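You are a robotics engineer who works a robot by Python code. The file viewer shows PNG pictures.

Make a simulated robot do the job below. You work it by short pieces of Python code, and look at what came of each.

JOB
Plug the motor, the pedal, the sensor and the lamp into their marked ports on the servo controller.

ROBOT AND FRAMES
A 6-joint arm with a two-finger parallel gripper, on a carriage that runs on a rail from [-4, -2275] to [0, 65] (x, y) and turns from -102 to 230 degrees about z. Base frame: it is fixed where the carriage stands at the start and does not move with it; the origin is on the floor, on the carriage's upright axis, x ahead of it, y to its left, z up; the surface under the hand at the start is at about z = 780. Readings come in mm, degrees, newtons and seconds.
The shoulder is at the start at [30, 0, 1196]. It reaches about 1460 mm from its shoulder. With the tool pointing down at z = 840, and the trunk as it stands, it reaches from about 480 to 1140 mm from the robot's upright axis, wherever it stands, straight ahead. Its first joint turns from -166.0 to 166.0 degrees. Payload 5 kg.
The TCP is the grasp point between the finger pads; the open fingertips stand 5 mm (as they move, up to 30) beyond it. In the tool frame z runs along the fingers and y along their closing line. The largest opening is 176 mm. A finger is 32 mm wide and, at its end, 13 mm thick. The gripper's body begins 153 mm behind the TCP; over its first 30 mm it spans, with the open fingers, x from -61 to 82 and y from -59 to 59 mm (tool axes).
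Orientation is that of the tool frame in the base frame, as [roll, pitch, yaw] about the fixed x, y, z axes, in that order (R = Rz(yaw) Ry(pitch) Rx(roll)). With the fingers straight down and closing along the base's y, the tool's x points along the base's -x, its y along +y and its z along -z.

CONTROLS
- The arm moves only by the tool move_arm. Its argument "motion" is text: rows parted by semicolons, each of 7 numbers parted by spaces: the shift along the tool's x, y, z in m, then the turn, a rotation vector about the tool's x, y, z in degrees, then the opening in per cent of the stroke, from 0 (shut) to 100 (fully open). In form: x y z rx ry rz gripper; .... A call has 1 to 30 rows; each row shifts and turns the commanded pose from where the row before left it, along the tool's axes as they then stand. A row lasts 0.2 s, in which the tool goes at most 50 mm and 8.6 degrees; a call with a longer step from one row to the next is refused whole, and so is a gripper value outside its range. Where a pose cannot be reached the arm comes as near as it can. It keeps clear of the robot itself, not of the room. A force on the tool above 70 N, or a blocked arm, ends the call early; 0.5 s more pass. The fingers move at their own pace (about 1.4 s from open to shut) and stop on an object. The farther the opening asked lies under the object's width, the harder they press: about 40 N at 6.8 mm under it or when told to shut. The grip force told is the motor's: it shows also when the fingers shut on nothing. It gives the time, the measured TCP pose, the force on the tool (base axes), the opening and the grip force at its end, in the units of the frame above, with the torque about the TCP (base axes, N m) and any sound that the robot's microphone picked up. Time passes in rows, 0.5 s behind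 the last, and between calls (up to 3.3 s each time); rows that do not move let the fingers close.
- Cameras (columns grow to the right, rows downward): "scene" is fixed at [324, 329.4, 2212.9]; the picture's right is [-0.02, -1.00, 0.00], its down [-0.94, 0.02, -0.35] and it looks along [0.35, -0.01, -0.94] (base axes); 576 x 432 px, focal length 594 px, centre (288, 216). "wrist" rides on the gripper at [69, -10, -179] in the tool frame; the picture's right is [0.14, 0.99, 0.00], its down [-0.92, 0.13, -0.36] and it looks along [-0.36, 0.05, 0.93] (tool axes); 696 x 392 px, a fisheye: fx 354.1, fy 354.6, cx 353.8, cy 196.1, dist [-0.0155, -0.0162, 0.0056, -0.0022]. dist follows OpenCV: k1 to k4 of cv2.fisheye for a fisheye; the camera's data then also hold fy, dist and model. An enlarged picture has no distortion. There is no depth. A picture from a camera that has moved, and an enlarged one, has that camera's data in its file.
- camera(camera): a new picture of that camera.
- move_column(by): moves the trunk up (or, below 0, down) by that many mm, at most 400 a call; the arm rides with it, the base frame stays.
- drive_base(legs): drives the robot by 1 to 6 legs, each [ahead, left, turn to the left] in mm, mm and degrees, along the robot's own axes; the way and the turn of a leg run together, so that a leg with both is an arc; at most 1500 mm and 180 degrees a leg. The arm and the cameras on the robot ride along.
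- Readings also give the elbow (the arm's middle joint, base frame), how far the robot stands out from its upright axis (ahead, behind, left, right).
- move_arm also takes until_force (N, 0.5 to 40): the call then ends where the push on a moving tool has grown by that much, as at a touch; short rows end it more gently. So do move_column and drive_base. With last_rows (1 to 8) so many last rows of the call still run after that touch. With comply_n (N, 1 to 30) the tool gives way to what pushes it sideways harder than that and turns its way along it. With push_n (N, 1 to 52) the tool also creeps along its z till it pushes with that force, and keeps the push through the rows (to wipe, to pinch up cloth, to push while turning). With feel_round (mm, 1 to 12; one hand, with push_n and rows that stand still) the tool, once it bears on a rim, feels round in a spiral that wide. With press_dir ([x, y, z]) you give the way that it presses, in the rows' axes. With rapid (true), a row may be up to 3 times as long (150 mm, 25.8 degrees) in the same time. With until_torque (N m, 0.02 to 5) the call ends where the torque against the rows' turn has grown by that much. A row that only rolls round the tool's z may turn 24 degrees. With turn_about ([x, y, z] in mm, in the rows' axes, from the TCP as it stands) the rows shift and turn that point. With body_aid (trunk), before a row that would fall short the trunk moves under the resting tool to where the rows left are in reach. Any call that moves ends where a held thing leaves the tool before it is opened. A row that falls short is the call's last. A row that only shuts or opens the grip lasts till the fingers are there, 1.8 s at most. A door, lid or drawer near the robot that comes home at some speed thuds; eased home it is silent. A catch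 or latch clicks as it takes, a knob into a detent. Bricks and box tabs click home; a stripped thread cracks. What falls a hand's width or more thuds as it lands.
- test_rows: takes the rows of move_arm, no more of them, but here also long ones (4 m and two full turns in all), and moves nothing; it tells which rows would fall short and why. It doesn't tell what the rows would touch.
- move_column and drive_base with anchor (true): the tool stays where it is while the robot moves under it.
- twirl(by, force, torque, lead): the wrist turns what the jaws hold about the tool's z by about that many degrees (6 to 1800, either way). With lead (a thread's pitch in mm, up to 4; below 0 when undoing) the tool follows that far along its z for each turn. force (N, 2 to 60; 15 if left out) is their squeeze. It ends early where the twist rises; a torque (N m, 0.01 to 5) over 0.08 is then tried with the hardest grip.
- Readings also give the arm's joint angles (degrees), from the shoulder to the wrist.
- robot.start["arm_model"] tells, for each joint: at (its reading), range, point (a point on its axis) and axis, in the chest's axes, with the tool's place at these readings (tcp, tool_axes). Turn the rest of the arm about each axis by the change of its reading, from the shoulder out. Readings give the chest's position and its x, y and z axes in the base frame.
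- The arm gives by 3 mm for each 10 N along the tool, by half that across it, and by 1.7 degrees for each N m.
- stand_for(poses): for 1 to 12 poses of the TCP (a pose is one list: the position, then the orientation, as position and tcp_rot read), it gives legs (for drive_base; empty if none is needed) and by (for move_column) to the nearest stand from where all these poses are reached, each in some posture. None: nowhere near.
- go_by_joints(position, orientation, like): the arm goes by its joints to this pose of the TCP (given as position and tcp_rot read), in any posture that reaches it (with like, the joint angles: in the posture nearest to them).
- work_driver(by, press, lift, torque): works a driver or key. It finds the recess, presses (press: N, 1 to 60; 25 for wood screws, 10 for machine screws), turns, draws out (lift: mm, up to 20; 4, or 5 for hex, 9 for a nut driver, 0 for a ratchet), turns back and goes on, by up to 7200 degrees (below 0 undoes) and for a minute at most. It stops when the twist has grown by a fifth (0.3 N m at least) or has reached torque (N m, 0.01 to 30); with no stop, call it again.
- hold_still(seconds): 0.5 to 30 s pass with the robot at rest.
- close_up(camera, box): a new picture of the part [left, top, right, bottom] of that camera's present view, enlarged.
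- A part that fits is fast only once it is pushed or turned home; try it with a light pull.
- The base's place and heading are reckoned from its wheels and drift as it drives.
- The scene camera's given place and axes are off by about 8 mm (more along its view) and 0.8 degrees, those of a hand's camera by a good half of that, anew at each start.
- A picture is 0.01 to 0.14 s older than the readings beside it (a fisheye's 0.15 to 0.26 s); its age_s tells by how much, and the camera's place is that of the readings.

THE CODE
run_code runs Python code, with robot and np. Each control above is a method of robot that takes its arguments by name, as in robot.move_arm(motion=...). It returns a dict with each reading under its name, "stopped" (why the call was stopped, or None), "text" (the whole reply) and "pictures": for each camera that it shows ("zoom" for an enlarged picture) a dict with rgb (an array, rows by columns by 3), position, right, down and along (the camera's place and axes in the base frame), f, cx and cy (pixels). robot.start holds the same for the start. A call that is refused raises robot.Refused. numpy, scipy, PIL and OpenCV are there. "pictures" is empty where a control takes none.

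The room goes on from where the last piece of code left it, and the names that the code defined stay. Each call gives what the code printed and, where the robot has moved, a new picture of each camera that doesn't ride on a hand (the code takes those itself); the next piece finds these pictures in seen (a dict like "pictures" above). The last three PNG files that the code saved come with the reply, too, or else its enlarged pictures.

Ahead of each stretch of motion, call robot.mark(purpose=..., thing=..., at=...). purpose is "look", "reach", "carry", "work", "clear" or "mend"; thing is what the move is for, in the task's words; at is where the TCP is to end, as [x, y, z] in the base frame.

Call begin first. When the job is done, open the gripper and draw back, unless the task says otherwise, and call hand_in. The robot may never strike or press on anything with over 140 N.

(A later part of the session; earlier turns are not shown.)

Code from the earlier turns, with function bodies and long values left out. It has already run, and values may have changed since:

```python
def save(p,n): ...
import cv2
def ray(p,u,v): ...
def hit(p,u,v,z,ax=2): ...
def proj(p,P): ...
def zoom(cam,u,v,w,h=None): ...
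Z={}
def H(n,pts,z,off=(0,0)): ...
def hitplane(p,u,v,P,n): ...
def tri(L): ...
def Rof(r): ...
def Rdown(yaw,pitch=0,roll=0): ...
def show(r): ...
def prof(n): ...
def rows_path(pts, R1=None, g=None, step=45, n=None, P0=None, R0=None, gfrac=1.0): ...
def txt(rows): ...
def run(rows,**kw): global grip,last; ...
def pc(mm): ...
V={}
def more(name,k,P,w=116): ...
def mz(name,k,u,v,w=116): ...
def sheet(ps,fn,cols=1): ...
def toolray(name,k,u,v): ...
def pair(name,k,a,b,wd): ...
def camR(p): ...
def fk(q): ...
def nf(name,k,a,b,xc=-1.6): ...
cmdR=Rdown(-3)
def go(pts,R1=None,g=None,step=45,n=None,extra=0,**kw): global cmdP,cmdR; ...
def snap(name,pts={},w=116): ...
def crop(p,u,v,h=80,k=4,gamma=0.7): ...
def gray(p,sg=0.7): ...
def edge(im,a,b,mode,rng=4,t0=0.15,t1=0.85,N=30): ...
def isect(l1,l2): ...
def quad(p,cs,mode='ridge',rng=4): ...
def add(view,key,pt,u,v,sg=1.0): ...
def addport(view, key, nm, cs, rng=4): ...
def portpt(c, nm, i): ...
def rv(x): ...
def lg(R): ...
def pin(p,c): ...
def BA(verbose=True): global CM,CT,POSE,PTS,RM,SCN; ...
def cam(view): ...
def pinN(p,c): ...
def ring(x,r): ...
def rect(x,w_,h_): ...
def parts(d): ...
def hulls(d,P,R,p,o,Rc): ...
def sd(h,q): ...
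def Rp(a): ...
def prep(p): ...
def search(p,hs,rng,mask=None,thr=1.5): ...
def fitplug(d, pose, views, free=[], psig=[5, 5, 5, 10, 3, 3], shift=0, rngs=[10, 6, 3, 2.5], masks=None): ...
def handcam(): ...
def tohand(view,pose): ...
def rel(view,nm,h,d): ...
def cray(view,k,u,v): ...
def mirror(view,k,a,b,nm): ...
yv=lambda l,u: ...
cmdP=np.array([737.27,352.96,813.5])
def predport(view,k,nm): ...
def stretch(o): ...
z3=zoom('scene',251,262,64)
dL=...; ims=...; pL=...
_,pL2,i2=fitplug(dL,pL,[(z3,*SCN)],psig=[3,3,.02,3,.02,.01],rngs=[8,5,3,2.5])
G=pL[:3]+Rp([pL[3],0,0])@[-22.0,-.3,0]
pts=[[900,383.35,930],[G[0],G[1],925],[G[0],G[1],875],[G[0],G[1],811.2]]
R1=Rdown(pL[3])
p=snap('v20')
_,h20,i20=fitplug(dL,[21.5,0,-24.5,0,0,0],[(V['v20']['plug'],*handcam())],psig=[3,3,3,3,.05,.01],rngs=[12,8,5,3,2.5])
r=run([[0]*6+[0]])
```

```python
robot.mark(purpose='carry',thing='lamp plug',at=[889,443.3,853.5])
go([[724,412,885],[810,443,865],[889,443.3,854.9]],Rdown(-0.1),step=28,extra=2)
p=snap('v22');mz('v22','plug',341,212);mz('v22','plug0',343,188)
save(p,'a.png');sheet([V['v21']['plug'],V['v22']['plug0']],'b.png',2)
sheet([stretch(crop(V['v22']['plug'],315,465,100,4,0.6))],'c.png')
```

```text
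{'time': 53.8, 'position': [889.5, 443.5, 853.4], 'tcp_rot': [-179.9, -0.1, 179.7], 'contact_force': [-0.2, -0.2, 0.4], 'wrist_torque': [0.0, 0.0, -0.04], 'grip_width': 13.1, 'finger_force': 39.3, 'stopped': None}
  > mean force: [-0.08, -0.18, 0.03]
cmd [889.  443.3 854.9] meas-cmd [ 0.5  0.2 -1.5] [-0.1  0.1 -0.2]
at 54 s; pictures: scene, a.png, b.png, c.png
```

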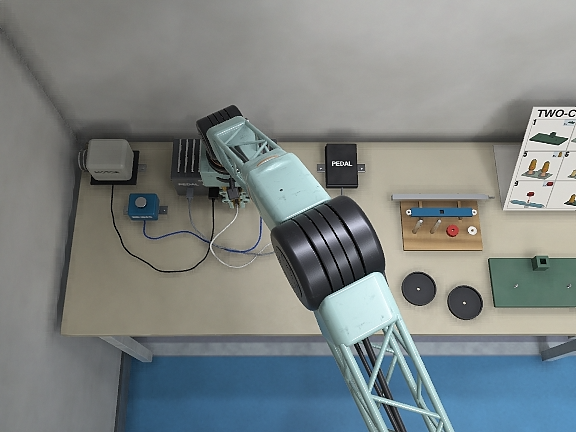

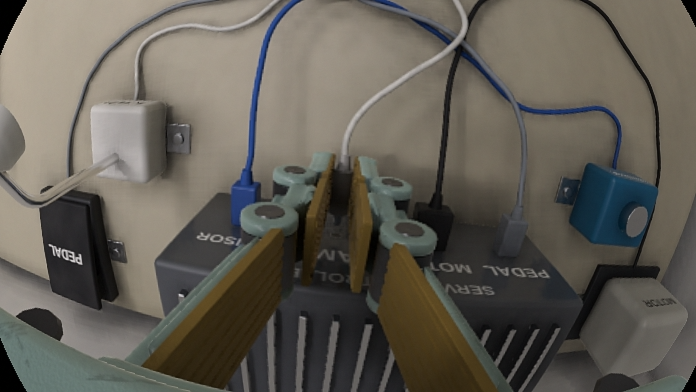

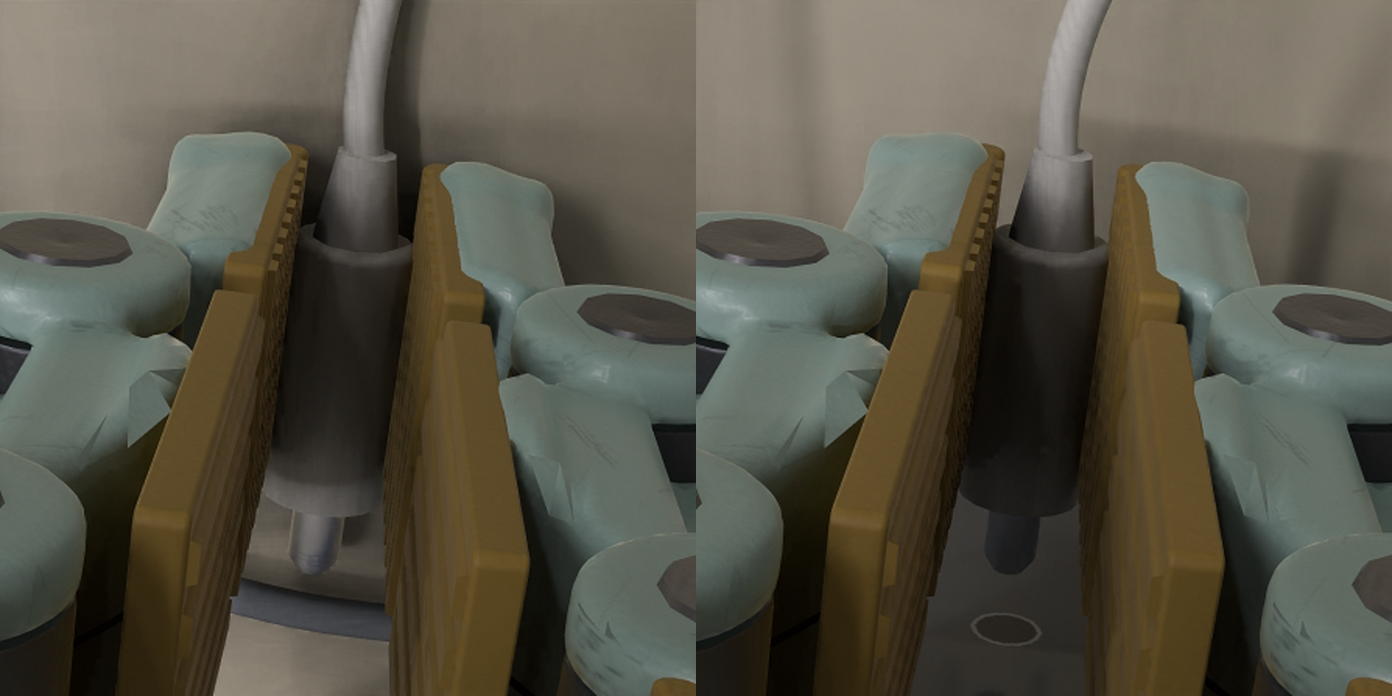

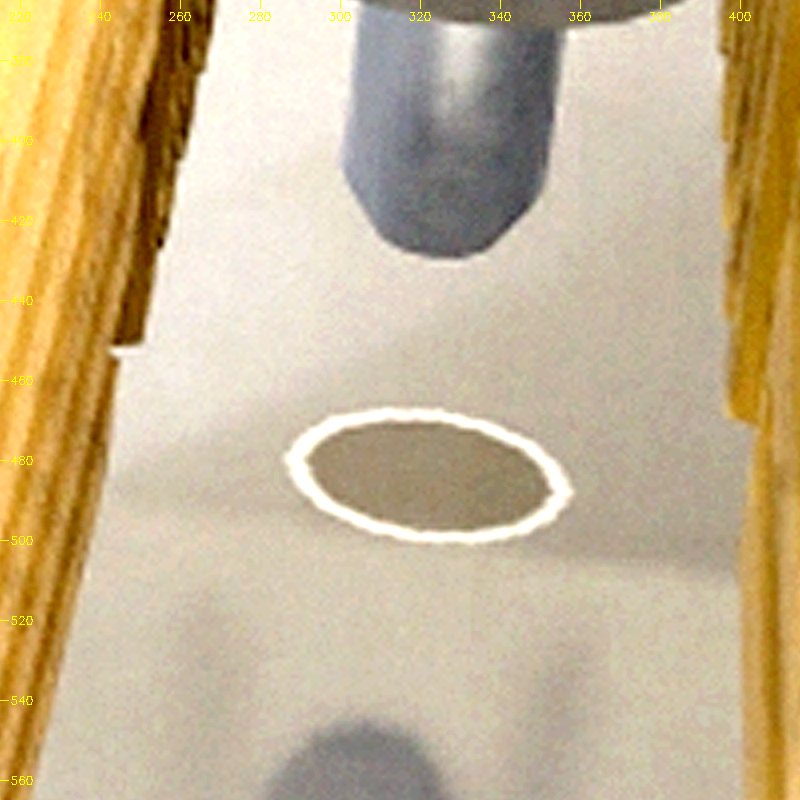

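```python
V['v22']['loaded']=True
im=gray(V['v22']['plug'],0.8)
sub=im[462:508,280:365];m=sub>(np.median(sub)+sub.max())/2
yy,xx=np.nonzero(m);e=cv2.fitEllipse(np.c_[xx+280,yy+462].astype(np.float32));print(e)
add('v22','plug',('lamp',4),*e[0],.3)
BA(False);print(POSE['v22'][0],lg(POSE['v22'][1]@V['v22']['cmd'][1].T))
im=gray(V['v22']['plug'],1.2)
l1=edge(im,(318,429),(331,430),'up',4);l2=edge(im,(300,544),(314,545.5),'down',6)
print(yv(l1,324.5),yv(l2,307));mirror('v22','plug',(324.3,yv(l1,324.5)),(307,yv(l2,307)),'lamp')
rel('v22','lamp',np.array([21.05,0,-24.3,0.1,0,0]),dL)
```

```text
((321.978515625, 483.9178771972656), (30.521108627319336, 66.1579360961914), 97.39364624023438)
cost 72.49398044476601 356 
mount [-0.03  7.55  0.5   0.2  -0.02  0.07] [0.62 0.28 3.81 0.06 0.11 0.08] 
scene [-4.22  3.69  0.69 -0.59 -0.56  1.02] 
ctl [927.45 473.27 828.45  -0.13  60.08  13.7    9.89  16.     6.35] [0.6  0.3  3.87 0.09 0.09 0.03 0.04 0.05 0.08] 
finger [15.1  25.59] [0.19 4.06]
[889.59 442.88 853.23] [-0.09  0.08 -0.18]
429.4338058372892 546.3702231668116
port-tip by mirror [ 7.18  0.52 -1.26] [ 7.18  0.73 -1.26]
tip [919.75 442.71 828.88] port [927.39 443.22 828.45] port-tip [ 7.63  0.51 -0.44] plug yaw,pitch,roll vs port [-0.05  0.08 -0.09]
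at 54 s; pictures: none, as the robot has not moved
```

```python
robot.mark(purpose='work',thing='lamp plug into the LAMP port',at=[906,443.8,852.6])
y,z=443.85,854.2
go([[890,y,z],[892,y,z],[894,y,z],[911,y,z]],Rdown(-0.05,-0.5),step=1.7,until_force=22)
p=snap('v23');mz('v23','plug',341,212)
sheet([crop(V['v22']['plug'],330,400,160,2,0.55),crop(V['v23']['plug'],330,400,160,2,0.55)],'b.png',2)
```

```text
{'time': 57.5, 'position': [905.4, 443.2, 854.0], 'tcp_rot': [179.9, -0.3, -179.9], 'contact_force': [-19.9, -1.1, 3.8], 'wrist_torque': [-0.05, 0.42, -0.05], 'grip_width': 13.1, 'finger_force': 39.1, 'stopped': None}
  > heard: snap
cmd [911.   443.85 854.2 ] meas-cmd [-5.6  -0.65 -0.2 ] [0.1  0.8  0.15]
at 58 s; pictures: scene, b.png
```

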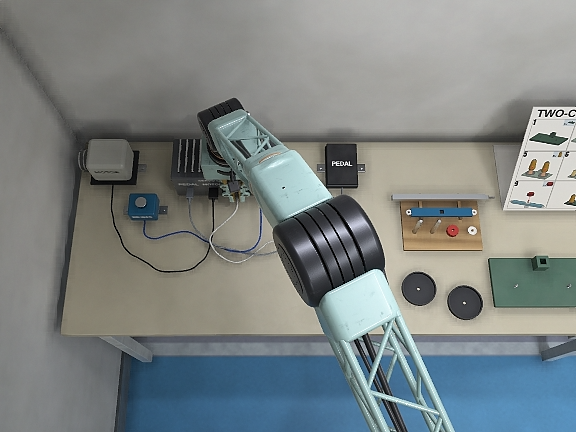

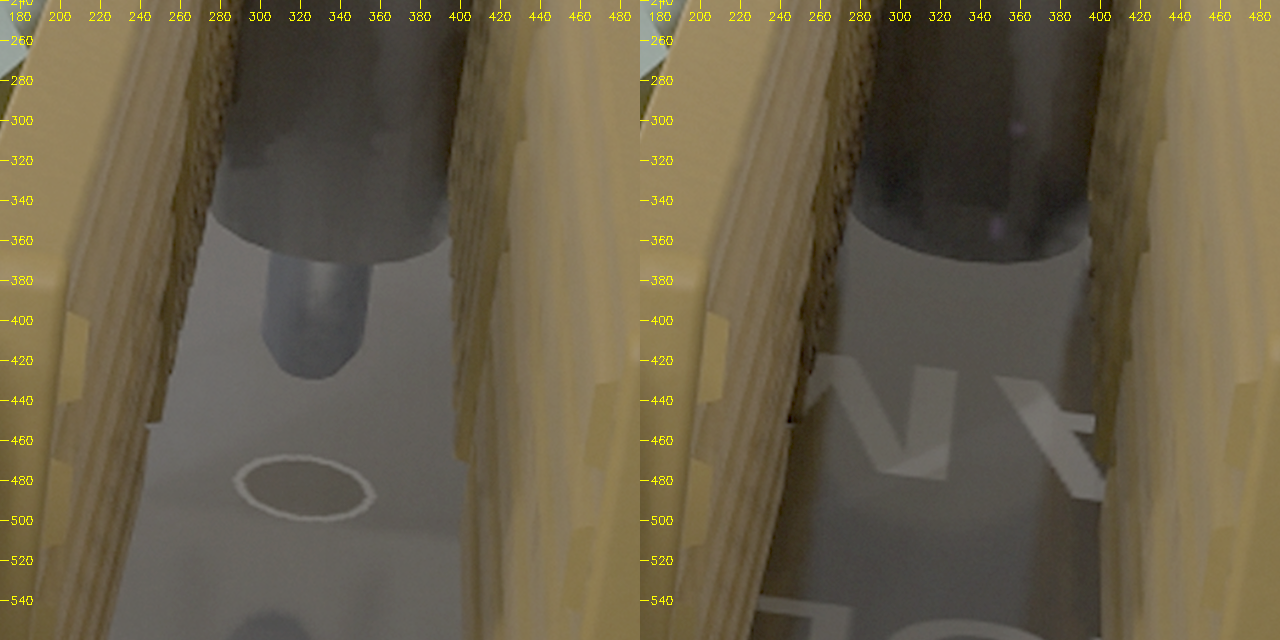

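```python
robot.mark(purpose='work',thing='lamp plug, light pull to check',at=[905,443.5,853.5])
r=go([[902.8,443.8,854.3]],Rdown(-0.05,-0.2),step=2.7,extra=2)
p=snap('v24');mz('v24','plug',341,212)
sheet([crop(V['v23']['plug'],330,400,160,2,0.55),crop(V['v24']['plug'],330,400,160,2,0.55)],'b.png',2);save(p,'a.png')
```

```text
{'time': 59.2, 'position': [905.0, 443.2, 853.7], 'tcp_rot': [180.0, 0.4, -179.9], 'contact_force': [4.8, 0.0, -0.4], 'wrist_torque': [0.02, -0.09, 0.0], 'grip_width': 13.1, 'finger_force': 39.6, 'stopped': None}
  > mean force: [4.82, 0.3, -0.97]
cmd [902.8 443.8 854.3] meas-cmd [ 2.2 -0.6 -0.6] [ 0.   -0.2   0.15]
at 59 s; pictures: scene, b.png, a.png
```

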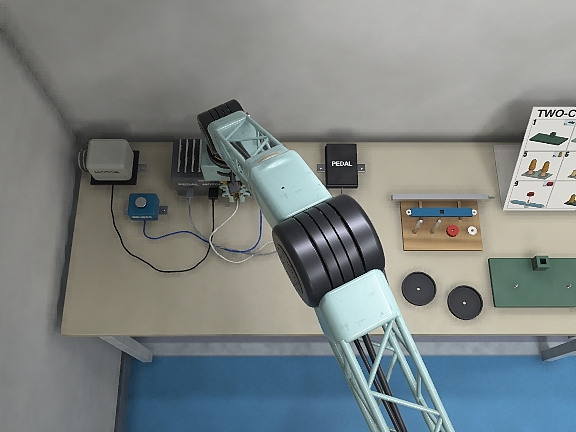

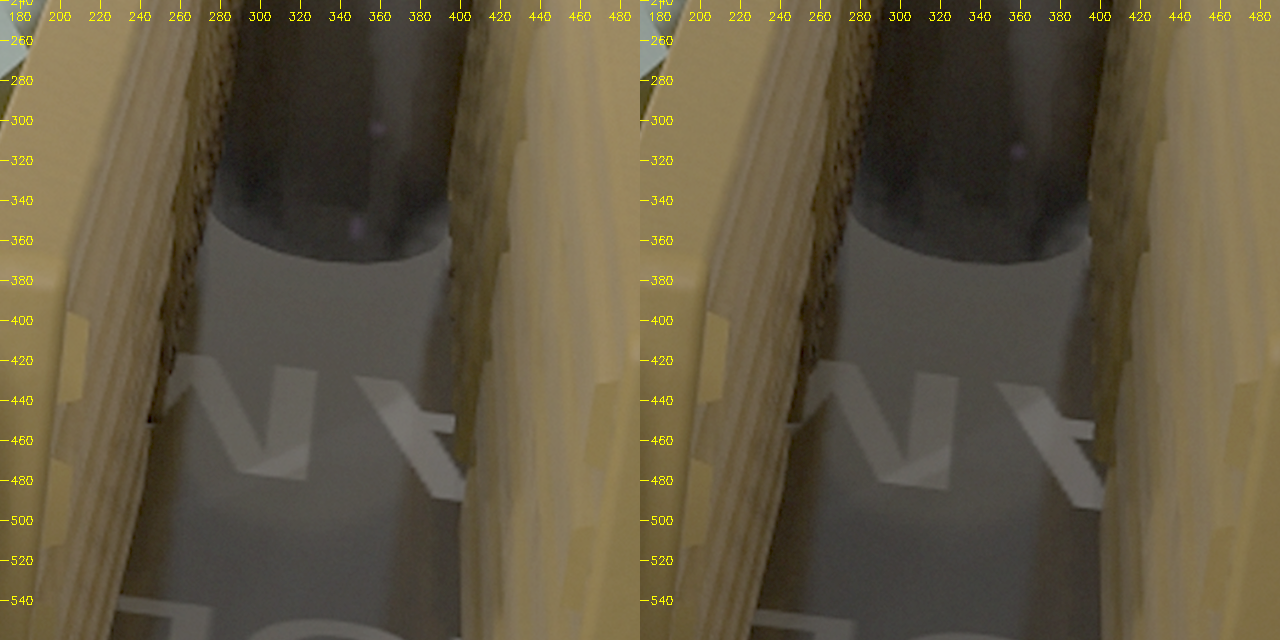

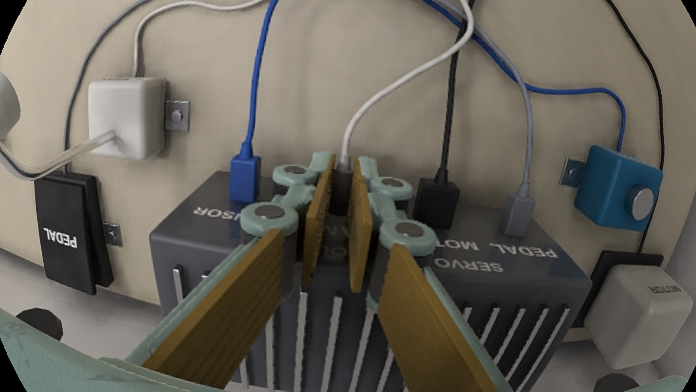

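```python
robot.mark(purpose='clear',thing='lamp plug',at=[730,443,1000])
rows=rows_path([[898,443.8,950],[730,443,1000]],Rdown(0),pc(27),step=36,P0=cmdP,R0=cmdR)
PP=cmdP+np.cumsum(np.array(rows)[:,:3],0)*1000@cmdR.T
for q,P in zip(rows,PP):
    if P[2]>950: q[6]=100
run([[0]*6+[pc(27)]]+rows)
cmdP=np.array([730,443,1000.]);cmdR=Rdown(0)
p=snap('v25',dict(a=[915,408,828],b=[915,528,828]))
save(p,'a.png');sheet([V['v25']['a'],V['v25']['b']],'b.png',2);save(zoom('scene',222,215,160),'c.png')
```

```text
{'time': 62.5, 'position': [729.9, 442.7, 999.4], 'tcp_rot': [179.7, 0.1, -180.0], 'contact_force': [0.5, -0.3, -0.6], 'wrist_torque': [-0.03, -0.01, -0.04], 'grip_width': 175.5, 'finger_force': 0.0, 'stopped': None}
at 63 s; pictures: scene, a.png, b.png, c.png
```

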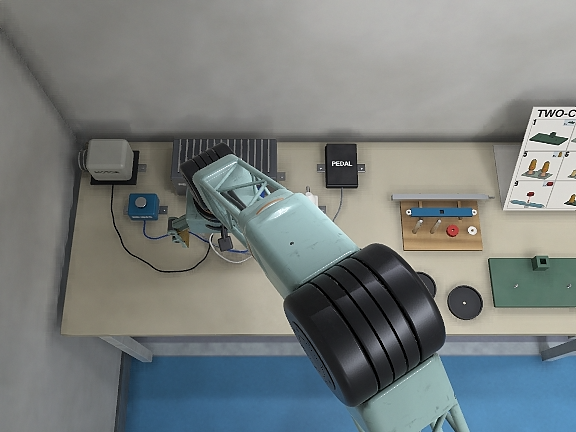

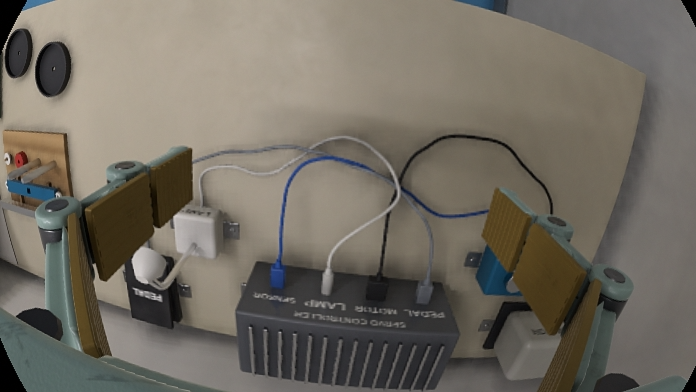

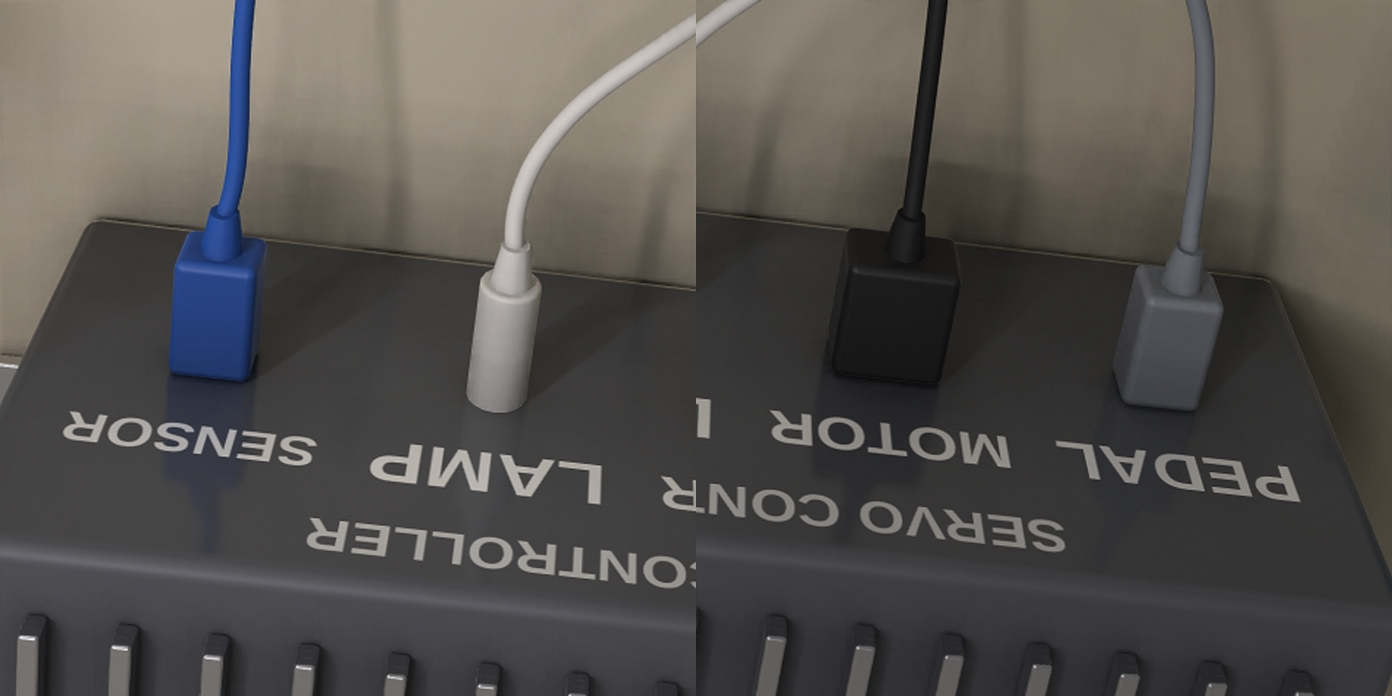

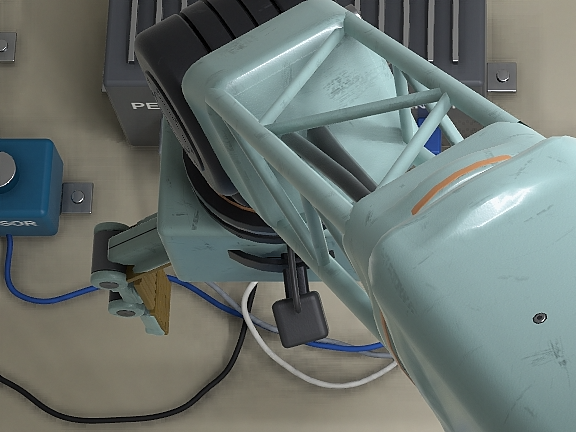

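Request:
hand_in()

```text
Handed in.
```

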